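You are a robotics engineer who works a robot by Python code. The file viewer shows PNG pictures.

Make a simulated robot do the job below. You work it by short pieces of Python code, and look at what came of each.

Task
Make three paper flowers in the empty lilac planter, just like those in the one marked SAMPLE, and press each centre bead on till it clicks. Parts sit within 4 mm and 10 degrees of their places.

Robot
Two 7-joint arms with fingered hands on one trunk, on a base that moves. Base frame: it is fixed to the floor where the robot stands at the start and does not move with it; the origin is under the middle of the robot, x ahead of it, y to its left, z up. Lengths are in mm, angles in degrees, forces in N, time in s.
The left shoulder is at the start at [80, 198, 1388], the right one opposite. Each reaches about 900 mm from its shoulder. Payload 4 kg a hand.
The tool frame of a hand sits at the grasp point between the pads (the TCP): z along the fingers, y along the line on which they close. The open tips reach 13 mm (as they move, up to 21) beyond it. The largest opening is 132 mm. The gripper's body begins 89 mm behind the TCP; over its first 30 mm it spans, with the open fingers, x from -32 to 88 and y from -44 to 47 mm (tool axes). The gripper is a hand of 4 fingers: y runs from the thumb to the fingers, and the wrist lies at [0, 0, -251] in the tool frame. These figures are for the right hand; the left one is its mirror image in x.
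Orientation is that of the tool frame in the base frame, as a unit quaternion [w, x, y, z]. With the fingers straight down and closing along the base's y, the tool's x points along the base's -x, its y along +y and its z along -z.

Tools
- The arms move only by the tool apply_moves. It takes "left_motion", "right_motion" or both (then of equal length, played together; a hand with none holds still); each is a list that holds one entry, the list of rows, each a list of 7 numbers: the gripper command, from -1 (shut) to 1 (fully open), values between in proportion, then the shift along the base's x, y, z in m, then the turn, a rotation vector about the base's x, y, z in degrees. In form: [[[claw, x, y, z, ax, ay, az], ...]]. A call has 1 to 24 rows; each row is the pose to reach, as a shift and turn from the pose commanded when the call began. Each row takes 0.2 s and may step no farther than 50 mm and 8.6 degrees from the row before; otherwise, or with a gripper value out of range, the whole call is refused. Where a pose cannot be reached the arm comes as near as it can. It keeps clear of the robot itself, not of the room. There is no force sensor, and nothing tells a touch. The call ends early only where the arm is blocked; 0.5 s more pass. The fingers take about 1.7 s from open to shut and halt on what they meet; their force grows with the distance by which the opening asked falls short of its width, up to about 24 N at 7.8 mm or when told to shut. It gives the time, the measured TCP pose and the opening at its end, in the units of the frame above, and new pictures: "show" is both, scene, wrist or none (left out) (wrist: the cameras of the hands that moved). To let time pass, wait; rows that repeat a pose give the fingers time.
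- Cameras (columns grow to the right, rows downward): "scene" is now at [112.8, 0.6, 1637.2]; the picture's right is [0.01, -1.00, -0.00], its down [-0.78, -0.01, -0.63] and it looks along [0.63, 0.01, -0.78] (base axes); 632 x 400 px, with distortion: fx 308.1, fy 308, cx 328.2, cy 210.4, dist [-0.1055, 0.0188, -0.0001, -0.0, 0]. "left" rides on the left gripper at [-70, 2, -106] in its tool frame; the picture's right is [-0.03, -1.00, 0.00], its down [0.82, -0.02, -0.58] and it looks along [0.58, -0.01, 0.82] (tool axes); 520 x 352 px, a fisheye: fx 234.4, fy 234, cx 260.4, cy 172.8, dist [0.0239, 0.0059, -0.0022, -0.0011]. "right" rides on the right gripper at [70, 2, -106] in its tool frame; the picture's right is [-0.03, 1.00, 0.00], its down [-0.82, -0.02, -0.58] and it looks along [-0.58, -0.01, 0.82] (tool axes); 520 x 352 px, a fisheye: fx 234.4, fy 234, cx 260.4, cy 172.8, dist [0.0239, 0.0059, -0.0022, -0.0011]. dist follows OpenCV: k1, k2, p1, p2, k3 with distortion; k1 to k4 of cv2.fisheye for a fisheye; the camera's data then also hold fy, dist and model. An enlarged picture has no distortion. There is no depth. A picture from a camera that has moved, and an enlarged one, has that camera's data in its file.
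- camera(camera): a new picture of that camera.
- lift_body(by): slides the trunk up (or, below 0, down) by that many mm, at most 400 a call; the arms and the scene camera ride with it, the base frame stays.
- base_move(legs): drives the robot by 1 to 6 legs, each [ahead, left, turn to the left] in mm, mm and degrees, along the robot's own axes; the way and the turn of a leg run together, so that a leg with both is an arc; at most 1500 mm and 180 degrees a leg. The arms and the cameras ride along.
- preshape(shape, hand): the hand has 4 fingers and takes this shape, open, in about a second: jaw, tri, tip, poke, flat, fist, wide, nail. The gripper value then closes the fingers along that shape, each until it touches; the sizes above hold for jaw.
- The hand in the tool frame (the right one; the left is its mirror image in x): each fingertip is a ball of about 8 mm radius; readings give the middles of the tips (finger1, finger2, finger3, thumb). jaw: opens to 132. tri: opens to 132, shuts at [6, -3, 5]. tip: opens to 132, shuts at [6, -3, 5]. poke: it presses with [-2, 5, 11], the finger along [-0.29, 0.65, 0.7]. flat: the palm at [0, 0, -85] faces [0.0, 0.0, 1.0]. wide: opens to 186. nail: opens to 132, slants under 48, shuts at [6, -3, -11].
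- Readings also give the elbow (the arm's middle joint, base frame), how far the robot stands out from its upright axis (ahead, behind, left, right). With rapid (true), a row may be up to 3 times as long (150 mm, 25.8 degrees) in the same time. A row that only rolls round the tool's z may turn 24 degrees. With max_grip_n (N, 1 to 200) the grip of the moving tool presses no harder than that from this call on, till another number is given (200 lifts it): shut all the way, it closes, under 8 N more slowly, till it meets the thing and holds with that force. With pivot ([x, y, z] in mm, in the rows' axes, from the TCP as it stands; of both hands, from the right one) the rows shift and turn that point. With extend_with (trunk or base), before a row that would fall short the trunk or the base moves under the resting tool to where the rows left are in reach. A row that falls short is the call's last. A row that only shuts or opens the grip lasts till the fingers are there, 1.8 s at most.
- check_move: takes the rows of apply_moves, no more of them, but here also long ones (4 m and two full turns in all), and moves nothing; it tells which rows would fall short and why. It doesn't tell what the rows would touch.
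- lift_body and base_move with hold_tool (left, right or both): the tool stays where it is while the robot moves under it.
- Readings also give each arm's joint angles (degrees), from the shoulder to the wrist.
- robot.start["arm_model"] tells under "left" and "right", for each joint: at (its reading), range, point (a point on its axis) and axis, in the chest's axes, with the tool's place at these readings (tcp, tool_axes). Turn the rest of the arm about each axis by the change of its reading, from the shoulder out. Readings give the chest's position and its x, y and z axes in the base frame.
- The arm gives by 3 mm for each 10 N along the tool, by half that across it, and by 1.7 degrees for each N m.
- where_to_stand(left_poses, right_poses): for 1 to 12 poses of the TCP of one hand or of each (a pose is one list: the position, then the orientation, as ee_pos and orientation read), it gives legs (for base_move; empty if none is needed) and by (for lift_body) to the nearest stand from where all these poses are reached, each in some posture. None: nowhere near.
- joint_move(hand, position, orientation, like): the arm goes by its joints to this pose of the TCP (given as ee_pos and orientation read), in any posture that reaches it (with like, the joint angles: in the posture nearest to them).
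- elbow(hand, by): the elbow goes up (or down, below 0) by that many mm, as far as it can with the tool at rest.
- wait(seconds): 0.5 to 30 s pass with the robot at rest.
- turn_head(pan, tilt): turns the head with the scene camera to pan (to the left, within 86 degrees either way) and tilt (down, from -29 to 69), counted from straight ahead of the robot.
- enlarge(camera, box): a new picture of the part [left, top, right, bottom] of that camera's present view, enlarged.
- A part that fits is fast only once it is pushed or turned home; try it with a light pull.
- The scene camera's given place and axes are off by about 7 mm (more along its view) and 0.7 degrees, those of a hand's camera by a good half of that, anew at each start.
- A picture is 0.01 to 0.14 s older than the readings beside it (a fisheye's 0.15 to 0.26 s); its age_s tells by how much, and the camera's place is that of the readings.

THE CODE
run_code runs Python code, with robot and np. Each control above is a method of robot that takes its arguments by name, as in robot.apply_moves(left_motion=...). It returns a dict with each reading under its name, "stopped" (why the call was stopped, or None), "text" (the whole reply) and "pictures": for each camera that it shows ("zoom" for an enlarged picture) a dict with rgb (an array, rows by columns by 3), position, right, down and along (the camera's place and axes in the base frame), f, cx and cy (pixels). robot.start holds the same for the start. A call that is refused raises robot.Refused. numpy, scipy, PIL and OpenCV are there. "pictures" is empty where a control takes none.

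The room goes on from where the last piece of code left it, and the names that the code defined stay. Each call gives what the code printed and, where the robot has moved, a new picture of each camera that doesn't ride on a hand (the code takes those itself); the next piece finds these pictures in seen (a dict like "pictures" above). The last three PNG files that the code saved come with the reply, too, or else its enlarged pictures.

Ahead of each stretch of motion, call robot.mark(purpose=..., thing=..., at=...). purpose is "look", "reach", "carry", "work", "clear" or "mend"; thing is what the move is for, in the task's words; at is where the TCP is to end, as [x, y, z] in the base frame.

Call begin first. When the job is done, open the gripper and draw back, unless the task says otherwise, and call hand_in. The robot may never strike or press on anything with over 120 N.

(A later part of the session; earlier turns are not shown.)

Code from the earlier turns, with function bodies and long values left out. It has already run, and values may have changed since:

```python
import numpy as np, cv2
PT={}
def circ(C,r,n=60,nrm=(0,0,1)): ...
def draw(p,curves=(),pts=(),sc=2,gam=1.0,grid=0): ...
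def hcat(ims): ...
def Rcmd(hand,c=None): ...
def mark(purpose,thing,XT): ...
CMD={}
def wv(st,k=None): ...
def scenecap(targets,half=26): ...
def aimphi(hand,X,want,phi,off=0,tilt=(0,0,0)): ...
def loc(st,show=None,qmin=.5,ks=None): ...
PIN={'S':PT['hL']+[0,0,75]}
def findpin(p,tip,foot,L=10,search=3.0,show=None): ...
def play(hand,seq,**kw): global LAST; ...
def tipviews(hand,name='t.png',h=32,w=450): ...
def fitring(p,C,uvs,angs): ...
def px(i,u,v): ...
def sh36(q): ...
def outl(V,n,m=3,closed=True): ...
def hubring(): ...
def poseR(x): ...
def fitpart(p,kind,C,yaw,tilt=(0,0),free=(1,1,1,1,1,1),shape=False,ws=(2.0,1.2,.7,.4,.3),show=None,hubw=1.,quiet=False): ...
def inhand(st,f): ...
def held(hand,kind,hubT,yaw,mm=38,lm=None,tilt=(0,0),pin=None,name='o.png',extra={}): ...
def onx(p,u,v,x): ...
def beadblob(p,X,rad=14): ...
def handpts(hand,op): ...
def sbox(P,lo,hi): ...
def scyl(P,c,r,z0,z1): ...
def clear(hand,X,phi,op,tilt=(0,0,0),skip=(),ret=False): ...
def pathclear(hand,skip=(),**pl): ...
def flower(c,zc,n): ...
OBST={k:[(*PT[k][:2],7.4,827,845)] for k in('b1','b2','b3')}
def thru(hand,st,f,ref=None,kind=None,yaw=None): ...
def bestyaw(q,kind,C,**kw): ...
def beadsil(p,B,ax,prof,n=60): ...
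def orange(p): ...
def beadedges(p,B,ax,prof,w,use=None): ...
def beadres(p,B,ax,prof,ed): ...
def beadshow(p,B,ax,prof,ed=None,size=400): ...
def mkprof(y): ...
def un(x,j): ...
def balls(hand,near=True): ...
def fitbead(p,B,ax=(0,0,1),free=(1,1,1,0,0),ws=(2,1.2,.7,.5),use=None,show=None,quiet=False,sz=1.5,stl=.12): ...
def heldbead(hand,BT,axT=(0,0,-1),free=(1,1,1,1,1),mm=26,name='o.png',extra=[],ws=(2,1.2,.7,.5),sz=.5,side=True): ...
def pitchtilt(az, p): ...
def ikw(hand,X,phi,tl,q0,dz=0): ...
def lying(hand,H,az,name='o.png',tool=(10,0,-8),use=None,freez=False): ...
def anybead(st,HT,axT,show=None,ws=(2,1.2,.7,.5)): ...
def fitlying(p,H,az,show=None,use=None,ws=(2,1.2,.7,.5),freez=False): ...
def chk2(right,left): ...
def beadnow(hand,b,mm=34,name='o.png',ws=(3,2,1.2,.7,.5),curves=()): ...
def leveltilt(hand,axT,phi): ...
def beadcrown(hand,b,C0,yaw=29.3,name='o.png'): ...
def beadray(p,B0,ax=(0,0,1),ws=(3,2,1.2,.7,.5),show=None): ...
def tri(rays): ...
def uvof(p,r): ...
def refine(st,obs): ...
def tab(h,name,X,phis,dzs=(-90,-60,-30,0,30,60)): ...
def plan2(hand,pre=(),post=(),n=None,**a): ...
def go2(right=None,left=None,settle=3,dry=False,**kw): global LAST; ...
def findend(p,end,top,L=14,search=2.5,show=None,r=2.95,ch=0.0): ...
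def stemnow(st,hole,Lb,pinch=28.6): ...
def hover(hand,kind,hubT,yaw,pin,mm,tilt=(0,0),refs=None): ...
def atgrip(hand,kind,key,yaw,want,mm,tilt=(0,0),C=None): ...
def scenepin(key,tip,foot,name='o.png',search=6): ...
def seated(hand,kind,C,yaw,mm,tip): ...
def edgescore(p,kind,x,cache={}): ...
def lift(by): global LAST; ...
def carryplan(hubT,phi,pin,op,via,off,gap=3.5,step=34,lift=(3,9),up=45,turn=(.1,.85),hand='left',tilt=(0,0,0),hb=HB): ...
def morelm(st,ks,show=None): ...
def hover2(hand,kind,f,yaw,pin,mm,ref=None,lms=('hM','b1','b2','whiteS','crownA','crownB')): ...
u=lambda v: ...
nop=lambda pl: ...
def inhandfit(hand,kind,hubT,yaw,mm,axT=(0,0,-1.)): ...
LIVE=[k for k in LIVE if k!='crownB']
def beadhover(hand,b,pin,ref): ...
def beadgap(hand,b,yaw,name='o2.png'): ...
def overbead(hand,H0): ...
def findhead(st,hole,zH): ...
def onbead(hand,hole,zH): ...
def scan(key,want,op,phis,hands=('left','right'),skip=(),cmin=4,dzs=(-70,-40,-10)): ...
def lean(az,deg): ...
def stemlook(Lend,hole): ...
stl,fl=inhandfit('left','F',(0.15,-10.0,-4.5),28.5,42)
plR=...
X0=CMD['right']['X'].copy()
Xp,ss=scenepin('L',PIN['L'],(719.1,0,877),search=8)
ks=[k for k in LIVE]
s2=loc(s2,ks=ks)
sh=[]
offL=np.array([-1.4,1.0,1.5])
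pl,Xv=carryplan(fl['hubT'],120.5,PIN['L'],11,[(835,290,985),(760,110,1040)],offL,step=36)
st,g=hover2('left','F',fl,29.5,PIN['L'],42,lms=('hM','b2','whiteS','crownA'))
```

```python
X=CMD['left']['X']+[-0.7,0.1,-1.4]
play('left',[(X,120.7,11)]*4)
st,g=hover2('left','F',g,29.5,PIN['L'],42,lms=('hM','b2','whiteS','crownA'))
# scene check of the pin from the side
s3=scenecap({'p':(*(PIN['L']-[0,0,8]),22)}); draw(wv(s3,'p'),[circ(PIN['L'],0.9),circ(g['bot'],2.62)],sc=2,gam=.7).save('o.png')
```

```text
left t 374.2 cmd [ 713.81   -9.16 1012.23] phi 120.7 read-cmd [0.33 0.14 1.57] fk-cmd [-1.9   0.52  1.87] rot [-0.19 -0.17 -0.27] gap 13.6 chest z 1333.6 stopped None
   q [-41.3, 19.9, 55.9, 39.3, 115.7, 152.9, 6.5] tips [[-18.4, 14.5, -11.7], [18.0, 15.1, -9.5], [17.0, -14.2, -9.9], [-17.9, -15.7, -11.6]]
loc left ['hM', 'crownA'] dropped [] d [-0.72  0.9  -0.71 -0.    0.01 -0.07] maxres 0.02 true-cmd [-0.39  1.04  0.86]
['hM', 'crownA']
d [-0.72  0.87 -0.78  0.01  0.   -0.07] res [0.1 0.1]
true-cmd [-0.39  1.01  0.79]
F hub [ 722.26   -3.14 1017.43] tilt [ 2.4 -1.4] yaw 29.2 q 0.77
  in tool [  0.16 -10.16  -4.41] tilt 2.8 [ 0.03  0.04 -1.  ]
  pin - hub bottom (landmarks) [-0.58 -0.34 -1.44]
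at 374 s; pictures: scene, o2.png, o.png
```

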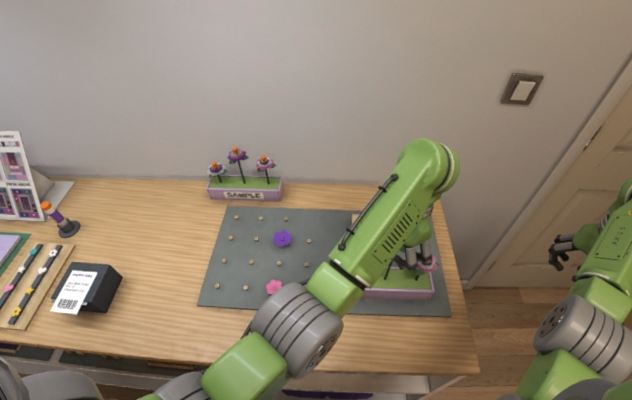

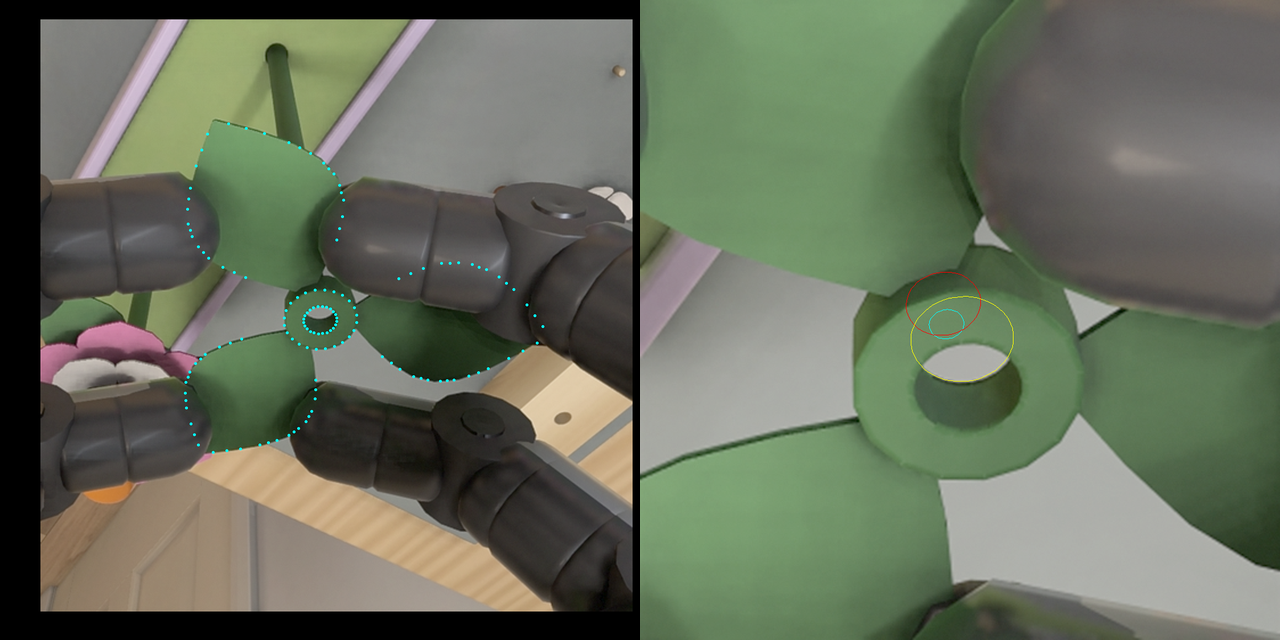

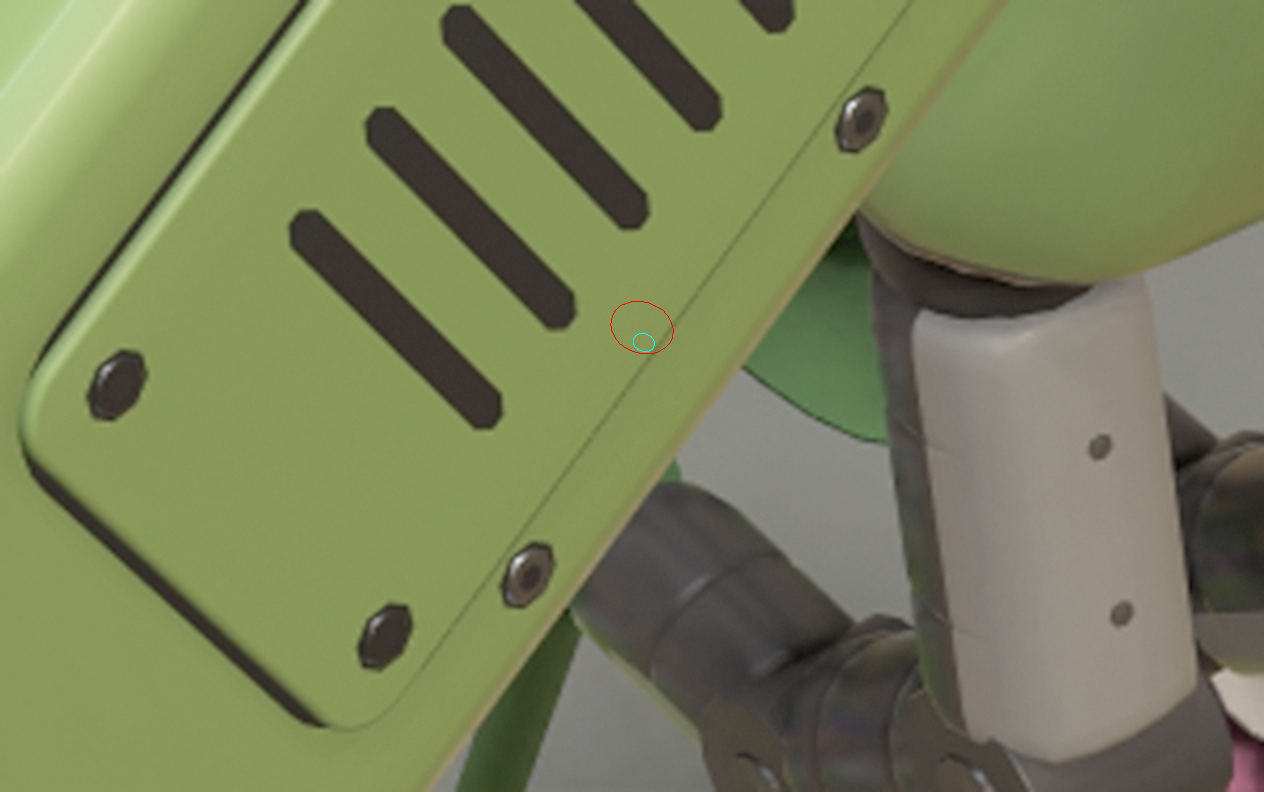

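```python
X=CMD['left']['X']+[-0.4,-0.25,0]
play('left',[(X+[0,0,-0.8],120.8,11),(X+[0,0,-2.5],120.8,11),(X+[0,0,-4.6],120.8,11),(X+[0,0,-4.6],120.8,11)])
st,g2=hover2('left','F',g,29.5,PIN['L'],42,lms=('hM','b2','whiteS','crownA'))
```

```text
left t 375.1 cmd [ 713.41   -9.41 1007.63] phi 120.8 read-cmd [-0.94 -0.31  0.47] fk-cmd [-2.01  1.84  1.72] rot [-0.19 -0.17 -0.37] gap 13.6 chest z 1336.4 stopped None
   q [-41.4, 19.2, 56.2, 38.6, 117.9, 150.3, 8.8] tips [[-18.4, 14.5, -11.7], [18.0, 15.1, -9.5], [17.0, -14.2, -9.9], [-17.9, -15.7, -11.6]]
loc left ['hM', 'crownA'] dropped [] d [-0.61  1.12  0.89  0.08 -0.03 -0.03] maxres 0.02 true-cmd [-1.55  0.81  1.36]
['hM', 'crownA']
d [-0.63  1.15  0.93  0.07 -0.03 -0.04] res [0.1 0.1]
true-cmd [-1.57  0.84  1.4 ]
F hub [ 720.52   -3.36 1013.77] tilt [ 2.5 -1.1] yaw 29.2 q 0.74
  in tool [ -0.07 -10.13  -4.73] tilt 2.8 [ 0.03  0.04 -1.  ]
  pin - hub bottom (landmarks) [ 1.17 -0.13  2.22]
at 375 s; pictures: scene, o2.png
```

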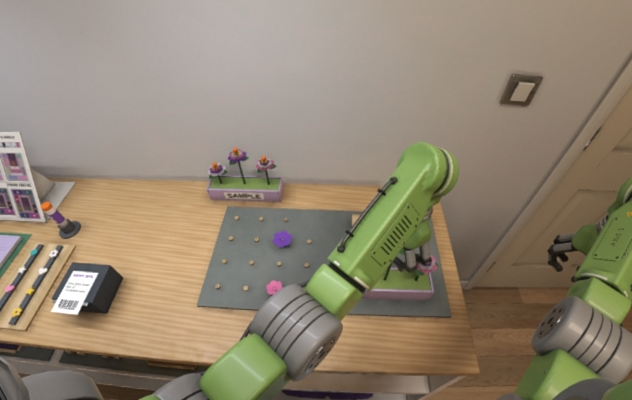

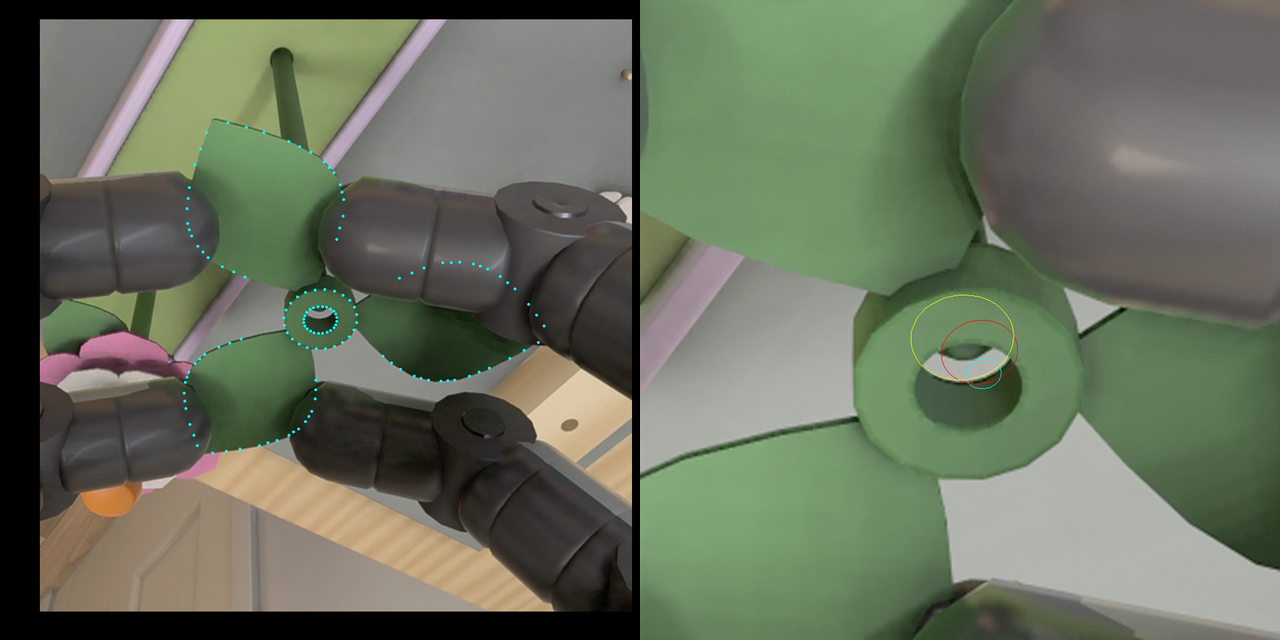

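```python
X=CMD['left']['X']+[0.3,0,0]
play('left',[(X+[0,0,-1.3],120.8,11),(X+[0,0,-2.7],120.8,11),(X+[0,0,-4.0],120.8,11)])
st,g2=hover2('left','F',g,29.5,PIN['L'],42,lms=('hM','b2','whiteS','crownA'))
```

```text
left t 376.0 cmd [ 713.71   -9.41 1003.63] phi 120.8 read-cmd [-0.97  0.91  1.47] fk-cmd [-2.29  1.57  1.63] rot [-0.19 -0.17 -0.37] gap 13.6 chest z 1336.4 stopped None
   q [-41.4, 19.0, 56.3, 38.0, 119.2, 148.8, 10.0] tips [[-18.4, 14.5, -11.7], [18.0, 15.1, -9.5], [17.0, -14.2, -9.9], [-17.9, -15.7, -11.6]]
loc left ['hM', 'crownA'] dropped [] d [-0.14 -0.13  0.83  0.04 -0.04 -0.04] maxres 0.02 true-cmd [-1.12  0.78  2.3 ]
['hM', 'crownA']
d [-0.16 -0.11  0.88  0.03 -0.04 -0.05] res [0.1 0.1]
true-cmd [-1.14  0.81  2.35]
F hub [ 721.29   -3.41 1010.68] tilt [ 2.5 -1.2] yaw 29.2 q 0.72
  in tool [ -0.04 -10.16  -4.68] tilt 2.8 [ 0.03  0.04 -1.  ]
  pin - hub bottom (landmarks) [ 0.4  -0.08  5.31]
at 376 s; pictures: scene, o2.png
```

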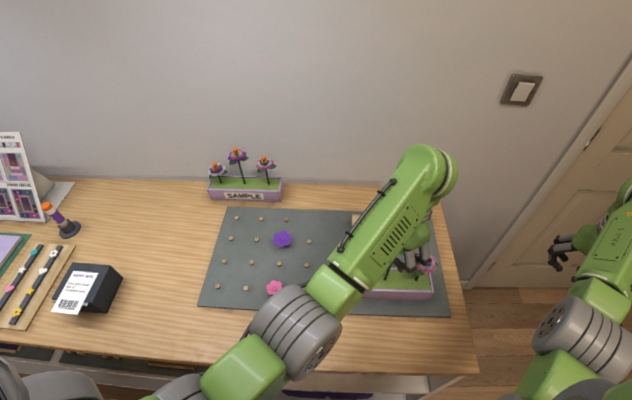

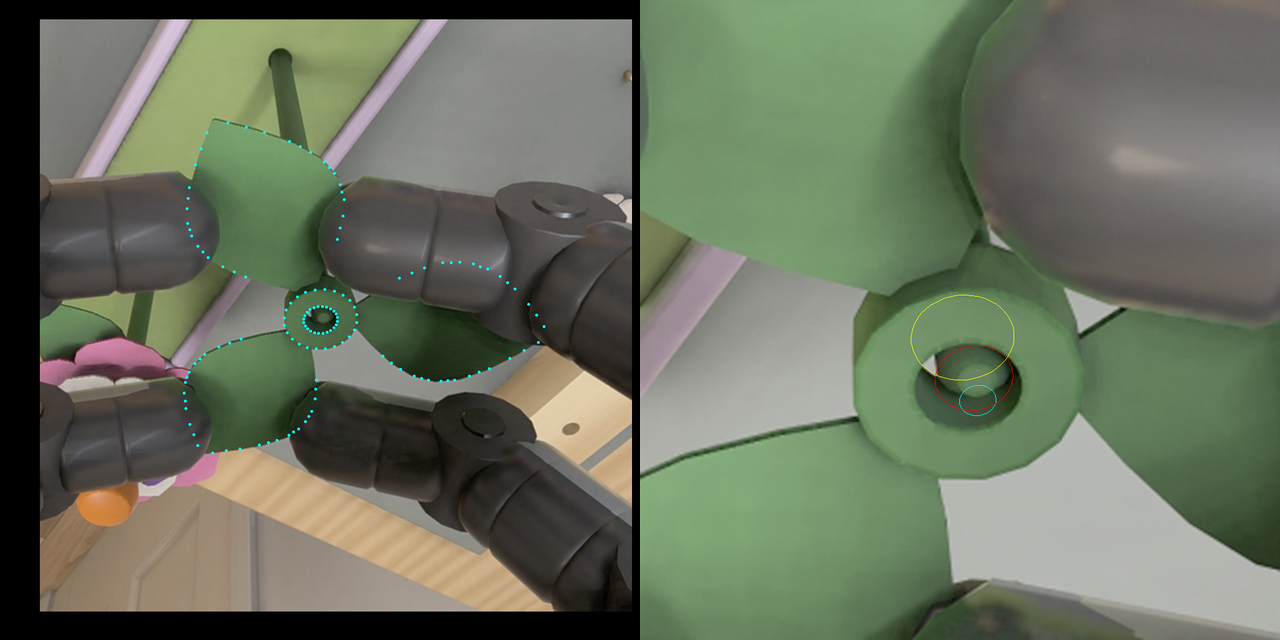

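```python
X0=CMD['left']['X'].copy(); Xe=X0+[-0.3,0.5,-23.6]
print(clear('left',Xe+offL,120.8,11,skip=['flT'],ret=True)[:2],clear('left',Xe+offL,120.8,27,skip=['flT'],ret=True)[:2])
play('left',[(X0+(Xe-X0)*t,121.0,11) for t in(.15,.4,.68,.9,1,1)])
st,g3=seated('left','F',(721.1,-2.7,987.2),29.4,42,PIN['L'])
sh=[]; r_,Xp2=findpin(wv(st,'tip'),PIN['L'],(719.1,0,877),show=sh); sh[0].save('o.png')
r0_,_=findpin(wv(ss,'p'),PIN['L'],(719.1,0,877)); print(r_,r0_)
```

```text
[(26.6, 'flM', 'finger'), (54.0, 'flS', 'finger')] [(25.3, 'flM', 'finger'), (52.1, 'flS', 'finger')]
left t 377.6 cmd [713.41  -8.91 980.03] phi 121.0 read-cmd [-0.19  0.55  2.97] fk-cmd [-1.63  1.7   3.03] rot [-0.04 -0.11  0.  ] gap 13.6 chest z 1336.5 stopped None
   q [-41.3, 18.6, 51.9, 41.3, 122.1, 145.2, 13.4] tips [[-18.4, 14.5, -11.7], [18.0, 15.1, -9.5], [18.3, -13.6, -10.7], [-17.9, -15.7, -11.6]]
loc left ['hM', 'crownA'] dropped [] d [-0.5   0.3  -1.09 -0.03  0.03 -0.01] maxres 0.01 true-cmd [-0.69  0.85  1.88]
F hub [721.55  -2.96 986.37] tilt [ 2.1 -1. ] yaw 29.5 q 0.79
  in tool [  0.18 -10.2   -4.46] tilt 2.4 [ 0.02  0.03 -1.  ]
pin [ 721.59   -3.33 1011.7 ] q 0.91 dr -0.03
pin [ 721.81   -3.43 1011.7 ] q 0.98 dr -0.02
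({'position': array([ 674.78,   45.37, 1085.73]), 'right': array([ 0.84,  0.54, -0.  ]), 'down': array([ 0.44, -0.69,  0.58]), 'along': array([ 0.31, -0.49, -0.82]), 'f': 1939.9, 'cx': -10.6, 'cy': 61.7, 'age_s': 0.248, 'rgb': array([[[ 97,  80,  91],
        [ 98,  81,  91],
        [ 96,  80,  90],
        ...,
        [ 15,  26,  10],
        [ 13,  24,   9],
        [ 14,  25,  10]],

       [[ 96,  78,  89],
        [ 97,  80,  90],
        [ 97,  79,  89],
        ...,
        [ 14,  23,   9],
        [ 14,  24,  10],
        [ 15,  25,  11]],

       [[ 95,  77,  88],
        [ 96,  78,  88],
        [ 95,  77,  86],
        ...,
        [ 16,  25,  11],
        [ 15,  25,  10],
        [ 15,  26,  10]],

       ...,

       [[203, 163, 116],
        [203, 163, 115],
        [204, 163, 116],
        ...,
        [ 33,  30,  28],
        [ 32,  29,  27],
        [ 32,  29,  27]],

       [[203, 162, 115],
        [203, 162, 115],
        [205, 164, 116],
        ...,
        [ 33,  30,  27],
        [ 33,  30,  28],
        [ 32,  29,  27]],

       [[204, 162, 115],
        [205, 163, 116],
        [206, 164, 117],
        ...,
        [ 35,  32,  28],
        [ 32,  29,  27],
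        [ 33,  30,  28]]], shape=(520, 520, 3), dtype=uint8)}, np.float64(254.98709809957188), np.float64(285.9812273763161)) ({'position': array([ 356.18,  138.36, 1584.27]), 'right': array([ 0.03, -1.  ,  0.01]), 'down': array([-0.77, -0.03, -0.64]), 'along': array([ 0.64,  0.01, -0.77]), 'f': 3953.8, 'cx': -533.8, 'cy': -358.9, 'age_s': 0.092, 'rgb': array([[[101, 101,  95],
        [ 99,  99,  93],
        [100,  99,  93],
        ...,
        [104, 103,  96],
        [104, 103,  96],
        [105, 104,  97]],

       [[ 99,  99,  93],
        [ 99,  99,  93],
        [ 99,  99,  93],
        ...,
        [104, 102,  95],
        [104, 104,  96],
        [105, 104,  96]],

       [[ 96,  95,  90],
        [ 97,  96,  91],
        [ 97,  97,  91],
        ...,
        [102, 101,  94],
        [106, 105,  97],
        [105, 104,  96]],

       ...,

       [[ 70,  69,  52],
        [ 71,  71,  53],
        [ 70,  70,  53],
        ...,
        [202, 105, 141],
        [206, 107, 145],
        [208, 108, 146]],

       [[ 74,  78,  53],
        [ 75,  80,  54],
        [ 75,  80,  54],
        ...,
        [192,  98, 132],
        [204, 106, 143],
        [209, 110, 147]],

       [[ 77,  84,  53],
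        [ 77,  86,  54],
        [ 76,  85,  53],
        ...,
        [185,  93, 126],
        [203, 105, 141],
        [211, 110, 148]]], shape=(396, 632, 3), dtype=uint8)}, np.float64(345.1474669964724), np.float64(147.02430052929563))
at 378 s; pictures: scene, o2.png, o.png
```

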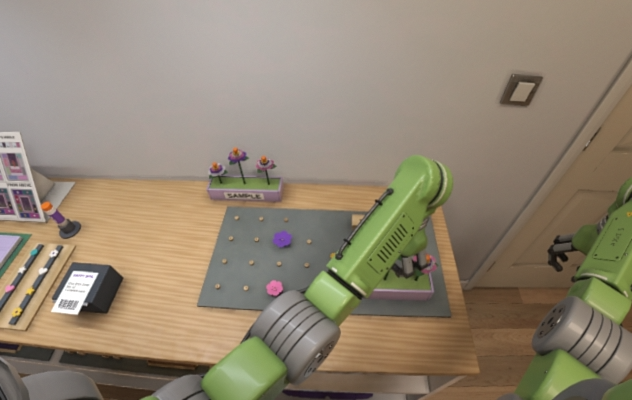

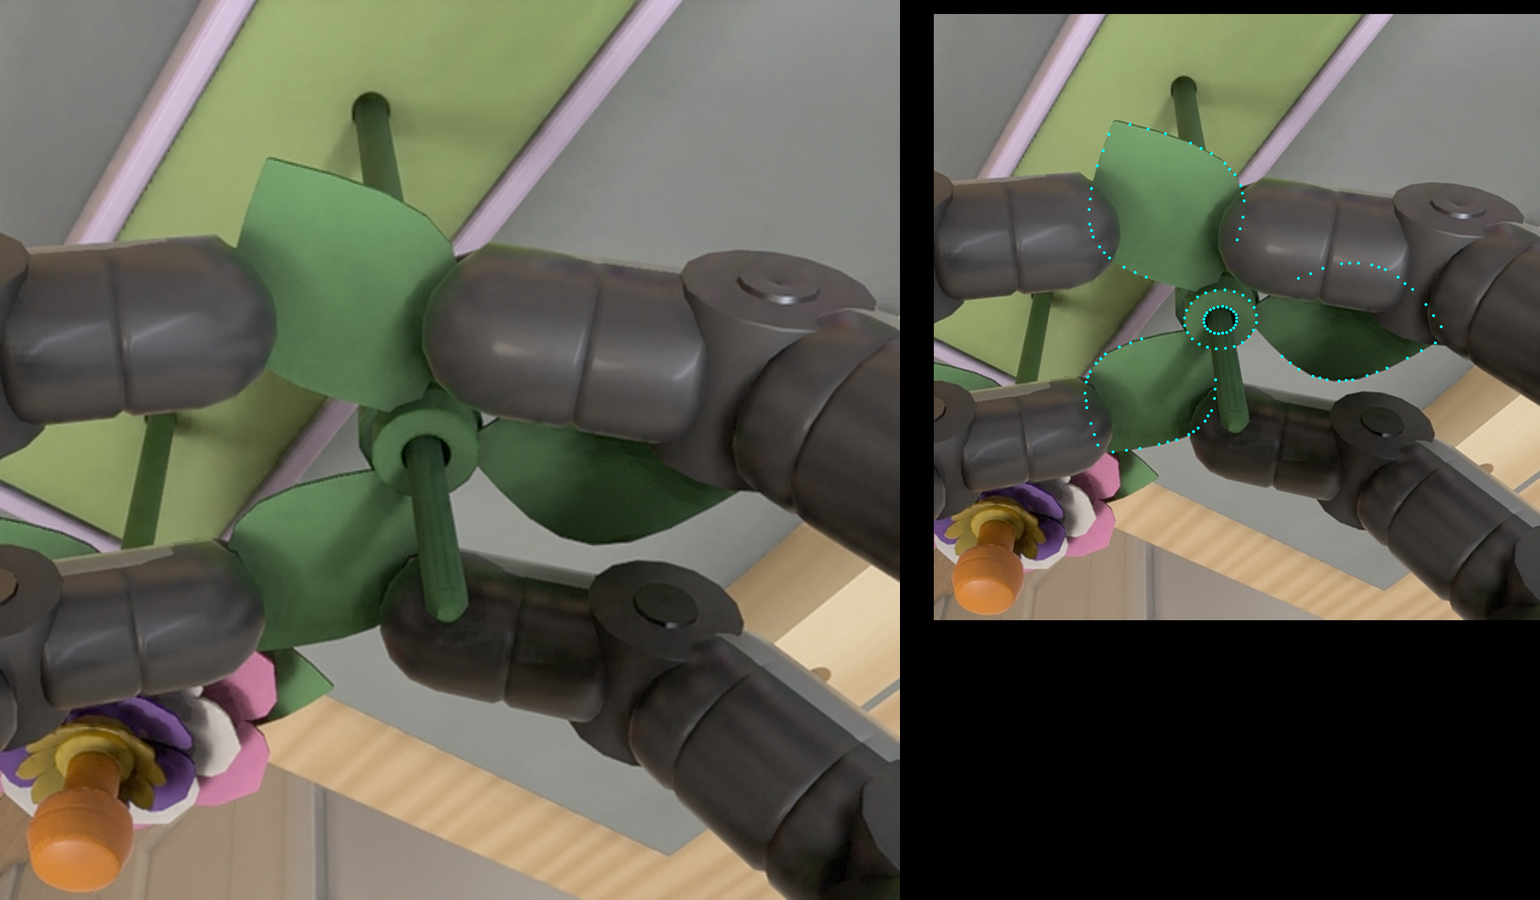

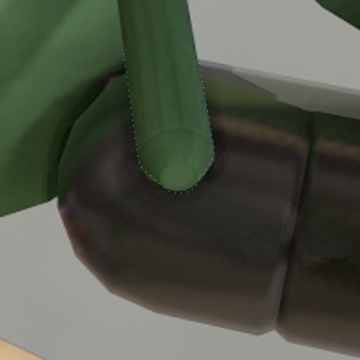

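```python
tab('left','purpL pick',(857,282,835),[24.4,84.4,144.4],dzs=(-60,-24,0))
tab('left','purpL place',(722,-3,1016),[29.5,89.5,149.5],dzs=(-60,-24,0))
tab('left','purpL place hi',(722,-3,1040),[29.5,89.5,149.5],dzs=(-60,-24,0))
tab('left','pinkM pick',(701.6,284,835),[49.4,109.4,169.4],dzs=(-60,-24,0))
tab('left','pinkM place',(722,-3,1040),[59.5,119.5,179.5],dzs=(-60,-24,0))
for ph in (84.4,144.4): clear('left',aimphi('left',PT['purpL'],(0,0,-1.2),ph),ph,42,skip=['purpL'])
for ph in (49.4,109.4,169.4): clear('left',aimphi('left',PT['pinkM'],(0,0,-1.3),ph),ph,32,skip=['pinkM'])
print([ (j['range']) for j in robot.start['arm_model']['left']['joints']] if 'joints' in robot.start['arm_model']['left'] else robot.start['arm_model']['left'].keys())
```

```text
left purpL pick 24.4 [(1300, 27, 112, 0.0), (1336, 27, 106, 0.0), (1360, 26, 101, 0.0)]
left purpL pick 84.4 [(1300, 34, 116, 0.0), (1336, 33, 108, 0.0), (1360, 31, 103, 0.0)]
left purpL pick 144.4 [(1300, 40, 118, 0.0), (1336, 37, 110, 0.0), (1360, 35, 104, 0.0)]
left purpL place 29.5 [(1300, 12, 140, 0.0), (1336, 19, 137, 0.0), (1360, 23, 135, 0.0)]
left purpL place 89.5 [(1300, 23, 149, 0.0), (1336, 31, 146, 0.0), (1360, 35, 143, 0.0)]
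left purpL place 149.5 [(1300, 35, 160, 0.0), (1336, 43, 156, 0.0), (1360, 47, 152, 0.0)]
left purpL place hi 29.5 [(1300, 7, 142, 0.0), (1336, 14, 139, 0.0), (1360, 19, 137, 0.0)]
left purpL place hi 89.5 [(1300, 18, 151, 0.0), (1336, 26, 148, 0.0), (1360, 31, 146, 0.0)]
left purpL place hi 149.5 [(1300, 28, 162, 0.0), (1336, 38, 159, 0.0), (1360, 43, 156, 0.0)]
left pinkM pick 49.4 [(1300, 58, 130, 0.0), (1336, 60, 124, 0.0), (1360, 60, 119, 0.0)]
left pinkM pick 109.4 [(1300, 67, 136, 0.0), (1336, 68, 128, 0.0), (1360, 67, 123, 0.0)]
left pinkM pick 169.4 [(1300, 76, 142, 0.0), (1336, 75, 132, 0.0), (1360, 73, 126, 0.0)]
left pinkM place 59.5 [(1300, 12, 146, 0.0), (1336, 20, 143, 0.0), (1360, 25, 141, 0.0)]
left pinkM place 119.5 [(1300, 23, 156, 0.0), (1336, 32, 153, 0.0), (1360, 37, 151, 0.0)]
left pinkM place 179.5 [(1300, 28, 162, 0.0), (1336, 40, 162, 0.0), (1360, 48, 162, 0.0)]
[(24.1, 'peg7', 'finger'), (24.8, 'peg9', 'finger'), (50.5, 'peg2', 'finger'), (52.6, 'peg4', 'finger')]
[(24.4, 'peg2', 'finger'), (34.4, 'peg7', 'finger'), (35.2, 'peg9', 'finger'), (49.5, 'peg1', 'finger')]
[(27.9, 'peg9', 'finger'), (32.2, 'peg3', 'finger'), (33.6, 'peg0', 'finger'), (54.9, 'peg1', 'finger')]
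[(24.1, 'peg9', 'finger'), (42.1, 'peg3', 'finger'), (42.4, 'peg0', 'finger'), (50.7, 'peg4', 'finger')]
[(25.5, 'peg3', 'finger'), (26.7, 'peg0', 'finger'), (46.2, 'peg9', 'finger'), (52.6, 'peg4', 'finger')]
dict_keys(['at', 'range', 'point', 'axis', 'slides', 'tcp', 'tool_axes'])
at 378 s; pictures: none, as the robot has not moved
```

```python
X0=CMD['left']['X'].copy()
Xg=aimphi('left',PT['purpL'],(0,0,-1.2),144.4,offL)
c_save=dict(CMD['left']); CMD['left']=dict(c_save,X=X0+[0,0,0.8],op=27)
OBST['flT']=flower((721.3,-2.8),982,1)
plL=dict(pre=[(X0+[0,0,8],27),(X0+[0,0,22],27)],wps=[X0+[0,0,56],(770,110,1030),(850,270,930),Xg+[0,0,40],Xg+[0,0,6]],post=[(Xg+[0,0,2],42),(Xg,42)],phi=144.4,op=42,step=42,rad=40,turn=(.15,.8),opspan=(.15,.6))
CMD['left']=dict(CMD['left'],X=X0+[0,0,22]); pathclear('left',skip=['purpL'],**nop(plL)); CMD['left']=c_save
go2(left=plL,dry=True)
mark('clear','leaves',X0+[0,0,56])
play('left',[(X0+[0,0,0.8],121,11),(X0+[0,0,0.8],121,18),(X0+[0,0,0.8],121,27)],max_grip_n=4)
st,g3=seated('left','F',(721.3,-2.9,986.4),29.5,42,PIN['L'])
```

```text
13 rows; [(12.2, 'flT', 'finger', [713.0, -9.0, 1007.0]), (28.0, 'peg2', 'finger', [858.0, 281.0, 843.0]), (36.8, 'peg7', 'finger', [858.0, 281.0, 843.0]), (38.1, 'peg9', 'finger', [858.0, 281.0, 843.0])]
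17 rows every row is in reach
left 
left t 379.3 cmd [713.41  -8.91 980.83] phi 121 read-cmd [-1.16  1.73  0.67] fk-cmd [-2.61  1.79  1.85] rot [-0.04 -0.11  0.  ] gap 27.0 chest z 1336.4 stopped None
   q [-41.4, 18.4, 52.1, 41.3, 121.9, 145.4, 13.3] tips [[-18.4, 22.9, -11.4], [18.0, 22.3, -11.0], [17.5, -21.8, -9.8], [-17.7, -21.5, -11.7]]
loc left ['hM', 'crownA'] dropped [] d [-0.5  -1.1   0.32  0.   -0.02 -0.06] maxres 0.02 true-cmd [-1.67  0.63  0.99]
F hub [720.05  -1.05 986.2 ] tilt [0.3 0.4] yaw 30.3 q 0.82
  in tool [ -1.93 -10.85  -4.37] tilt 0.6 [ 0.01 -0.01 -1.  ]
at 380 s; pictures: scene, o2.png
```

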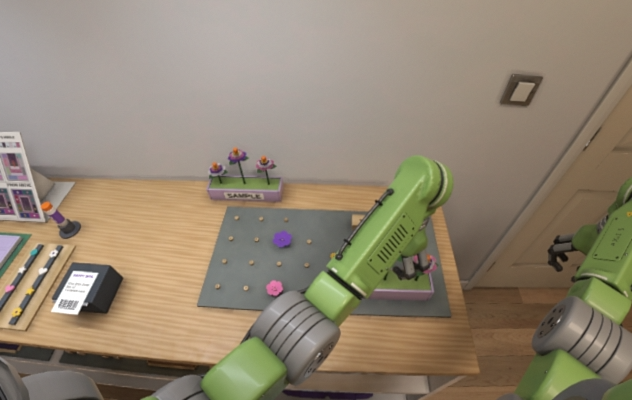

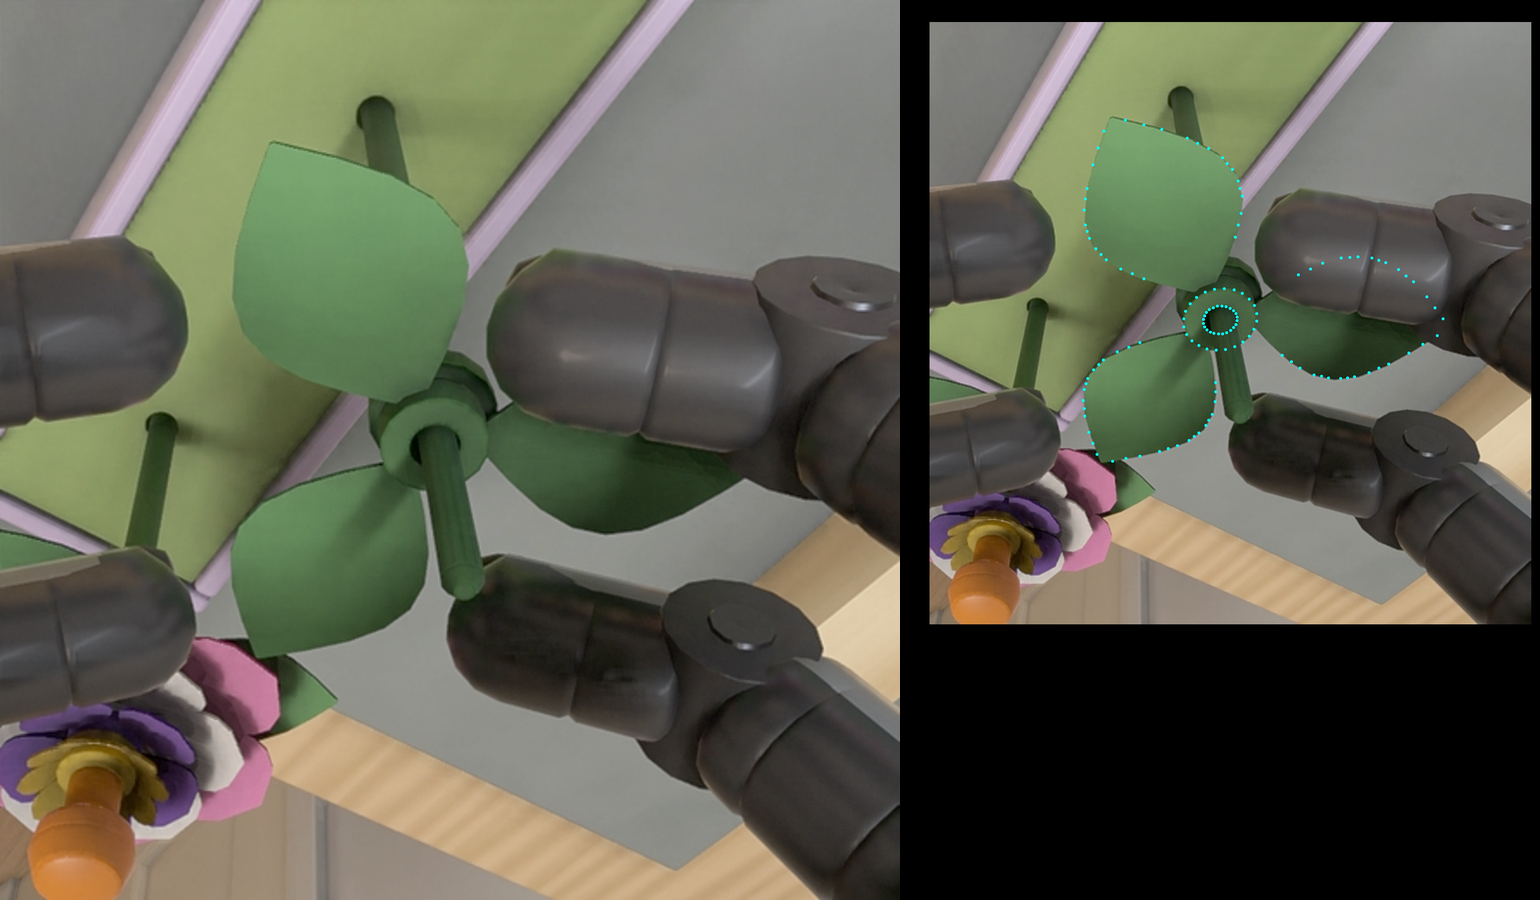

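```python
mark('reach','large purple petal',Xg)
go2(left=plL,settle=4)
LIVE.remove('purpL')
st,f=atgrip('left','L','purpL',54.4,(0,0,-1.2),36)
Xp,ss=scenepin('L',(720.2,-1.2,1011.7),(719.1,0,877),search=8); print(Xp)
```

```text
left t 383.9 cmd [858.33 281.34 837.09] phi 144.4 read-cmd [-0.17  0.96  1.81] fk-cmd [-1.6   2.36  2.34] rot [-0.02 -0.11  0.1 ] gap 40.4 chest z 1335.7 stopped None
   q [-6.1, 28.9, 25.1, 37.6, 143.8, 111.4, 23.3] tips [[-18.1, 29.4, -10.5], [18.5, 28.9, -10.5], [18.1, -29.5, -10.7], [-17.7, -28.8, -10.1]]
loc: no landmarks
L hub [858.58 283.42 838.43] tilt [0.1 0. ] yaw 54.4 q 0.94
  in tool [-0.3  -1.15  0.47] tilt 0.2 [ 0.  0. -1.]
loc scene ['hM', 'crownA', 'whiteS', 'pinkM'] dropped [] d [ 0.    0.09 -0.07  0.   -0.02 -0.  ] maxres 0.07
pin [ 718.61    0.09 1011.7 ] q 0.98 dr -0.03
[ 718.61    0.09 1011.7 ]
at 384 s; pictures: scene, o2.png, o.png
```

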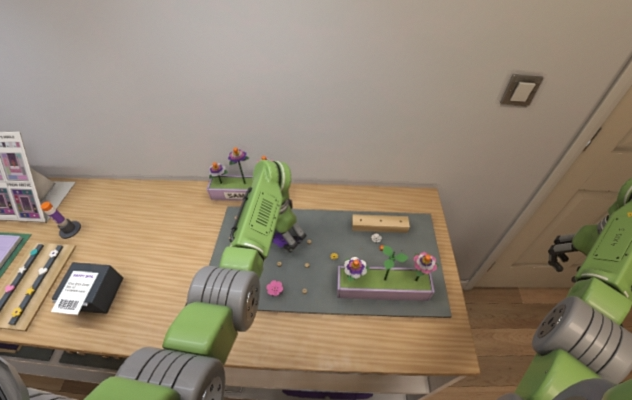

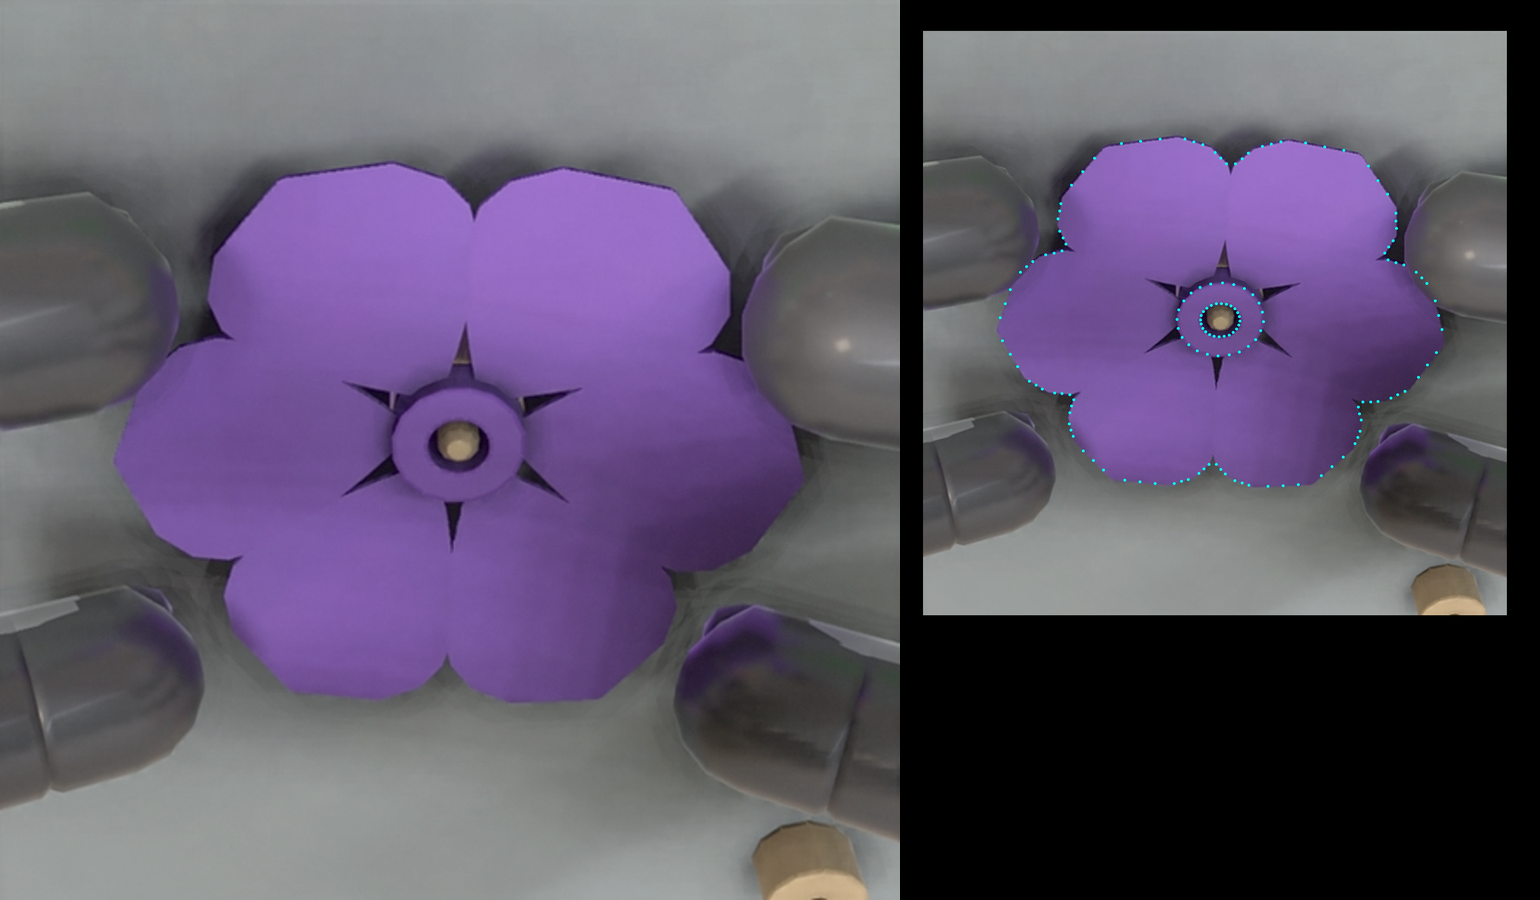

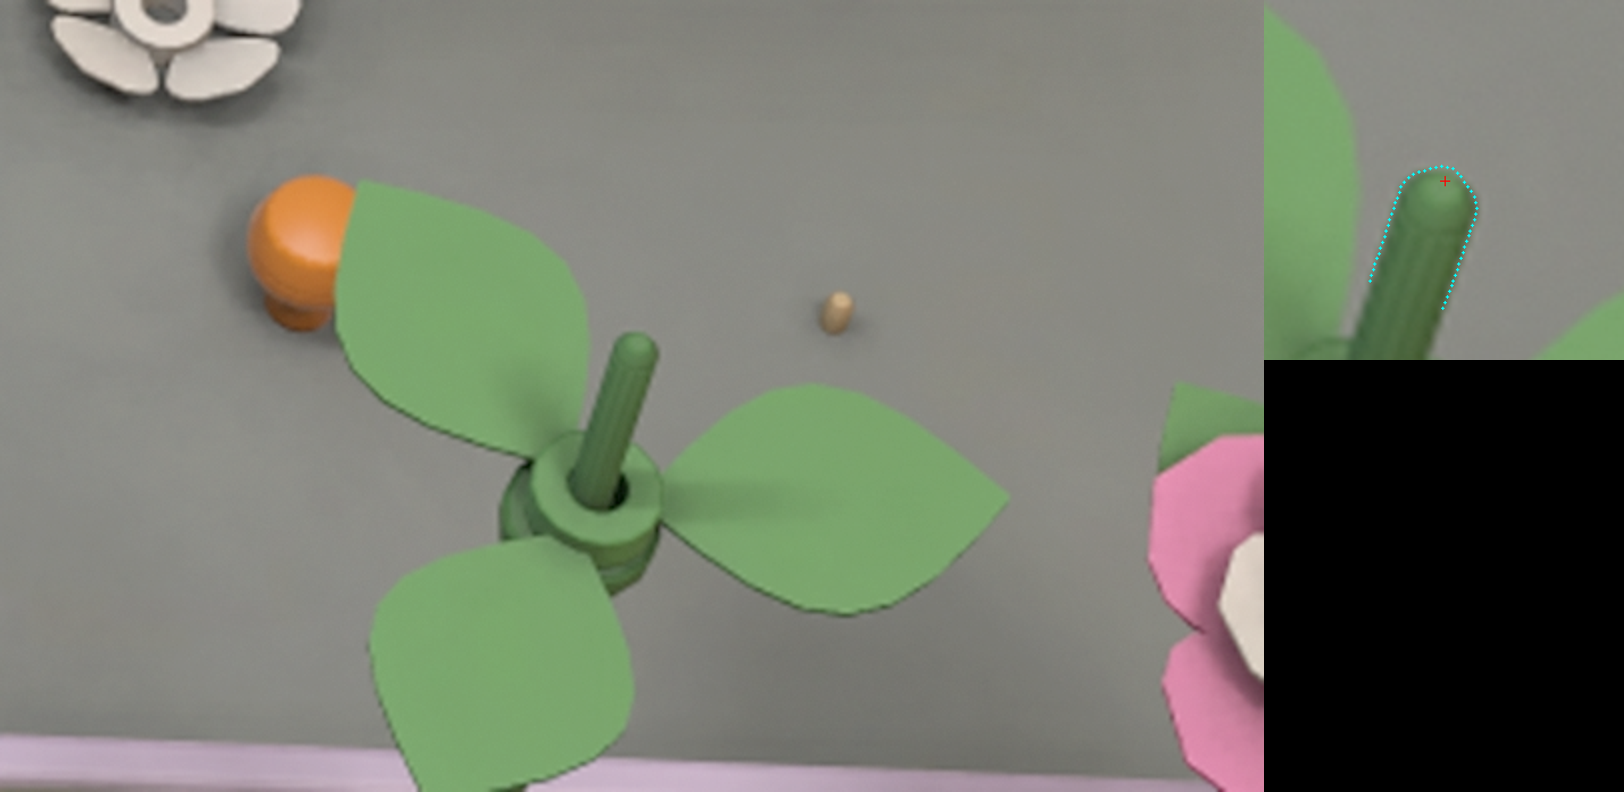

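```python
X=CMD['left']['X']+Rcmd('left')@(f['hubT']-[0,0,-1.2])*[.8,.8,1]
print(X-CMD['left']['X'])
play('left',[(X,144.4,42),(X,144.4,42),(X,144.4,36),(X,144.4,24)],max_grip_n=3)
st,f=inhandfit('left','L',(0,0,-1.2),54.4,36)
```

```text
[ 0.34  0.89 -1.67]
left t 385.7 cmd [858.67 282.23 835.43] phi 144.4 read-cmd [-1.09  0.63  3.67] fk-cmd [-1.65  1.9   3.45] rot [-0.02 -0.11  0.1 ] gap 32.1 chest z 1335.8 stopped None
   q [-6.0, 29.0, 24.9, 37.6, 144.0, 111.2, 23.3] tips [[-18.4, 23.7, -11.6], [17.4, 22.6, -10.9], [18.7, -23.9, -11.3], [-18.0, -25.1, -11.5]]
loc: no landmarks
L hub [857.74 283.06 840.04] tilt [0.4 0.2] yaw 54.7 q 0.78
  in tool [ 0.02 -0.25 -0.94] tilt 0.5 [ 0.01  0.   -1.  ]
at 386 s; pictures: scene, o2.png
```

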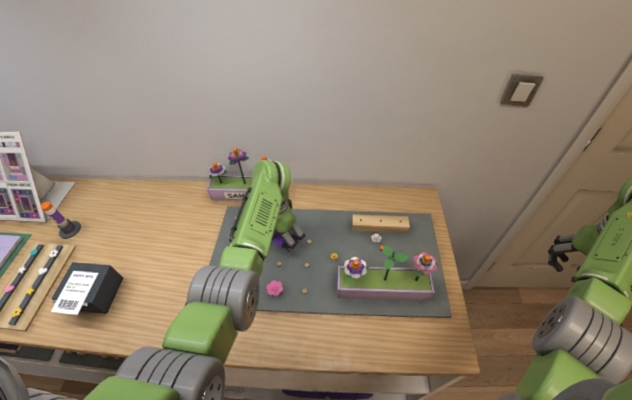

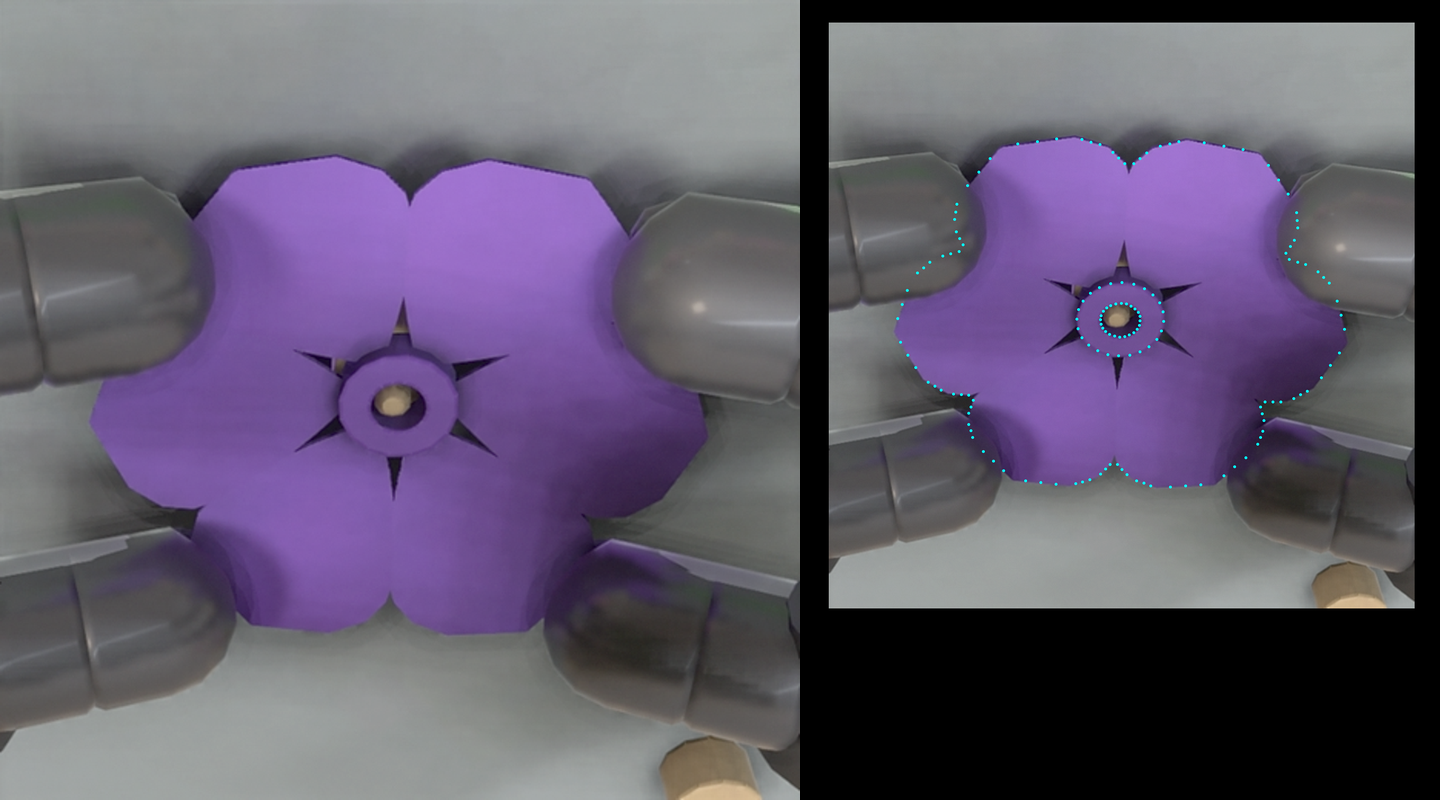

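```python
mark('carry','large purple petal',(720,-1,989))
X=CMD['left']['X'].copy()
play('left',[(X+[0,0,2],144.4,24),(X+[0,0,5],144.4,24)])
st,f=inhandfit('left','L',f['hubT'],54.7,36)
Xp,ss=scenepin('L',(718.6,0.1,1011.7),(719.1,0,877),search=8); PIN['L']=Xp.copy()
ss2=scenecap({'p':(719,0,986,42),**{k:PT[k] for k in LIVE}},22); ss2=loc(ss2,ks=LIVE); sh=[]
fref=fitpart(wv(ss2,'p'),'F',(718.8,-0.4,986.3),30,free=(1,1,0,1,1,1),show=sh); fref['kind']='F'; sh[0].save('o.png')
```

```text
left t 386.5 cmd [858.67 282.23 840.43] phi 144.4 read-cmd [-1.2   1.02  2.27] fk-cmd [-2.66  2.8   0.3 ] rot [-0.11  0.02  0.1 ] gap 32.1 chest z 1335.7 stopped None
   q [-5.9, 28.6, 25.5, 37.8, 143.6, 112.0, 22.8] tips [[-18.4, 23.7, -11.6], [17.4, 22.6, -10.9], [17.7, -23.0, -11.0], [-18.0, -25.1, -11.5]]
loc: no landmarks
L hub [857.88 283.73 843.55] tilt [0.5 0.2] yaw 54.8 q 0.79
  in tool [ 0.06 -0.63 -0.85] tilt 0.6 [ 0.01  0.01 -1.  ]
loc scene ['hM', 'crownA', 'whiteS', 'pinkM'] dropped [] d [ 0.05  0.22 -0.13 -0.   -0.02 -0.  ] maxres 0.09
pin [ 718.63    0.21 1011.7 ] q 1.0 dr -0.03
loc scene ['hM', 'pinkM', 'crownA', 'whiteS'] dropped [] d [ 0.05  0.24 -0.11 -0.   -0.02 -0.  ] maxres 0.1
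F hub [719.62  -0.63 986.3 ] tilt [-0.  -0.1] yaw 30.4 q 0.91
at 387 s; pictures: scene, o2.png, o.png
```

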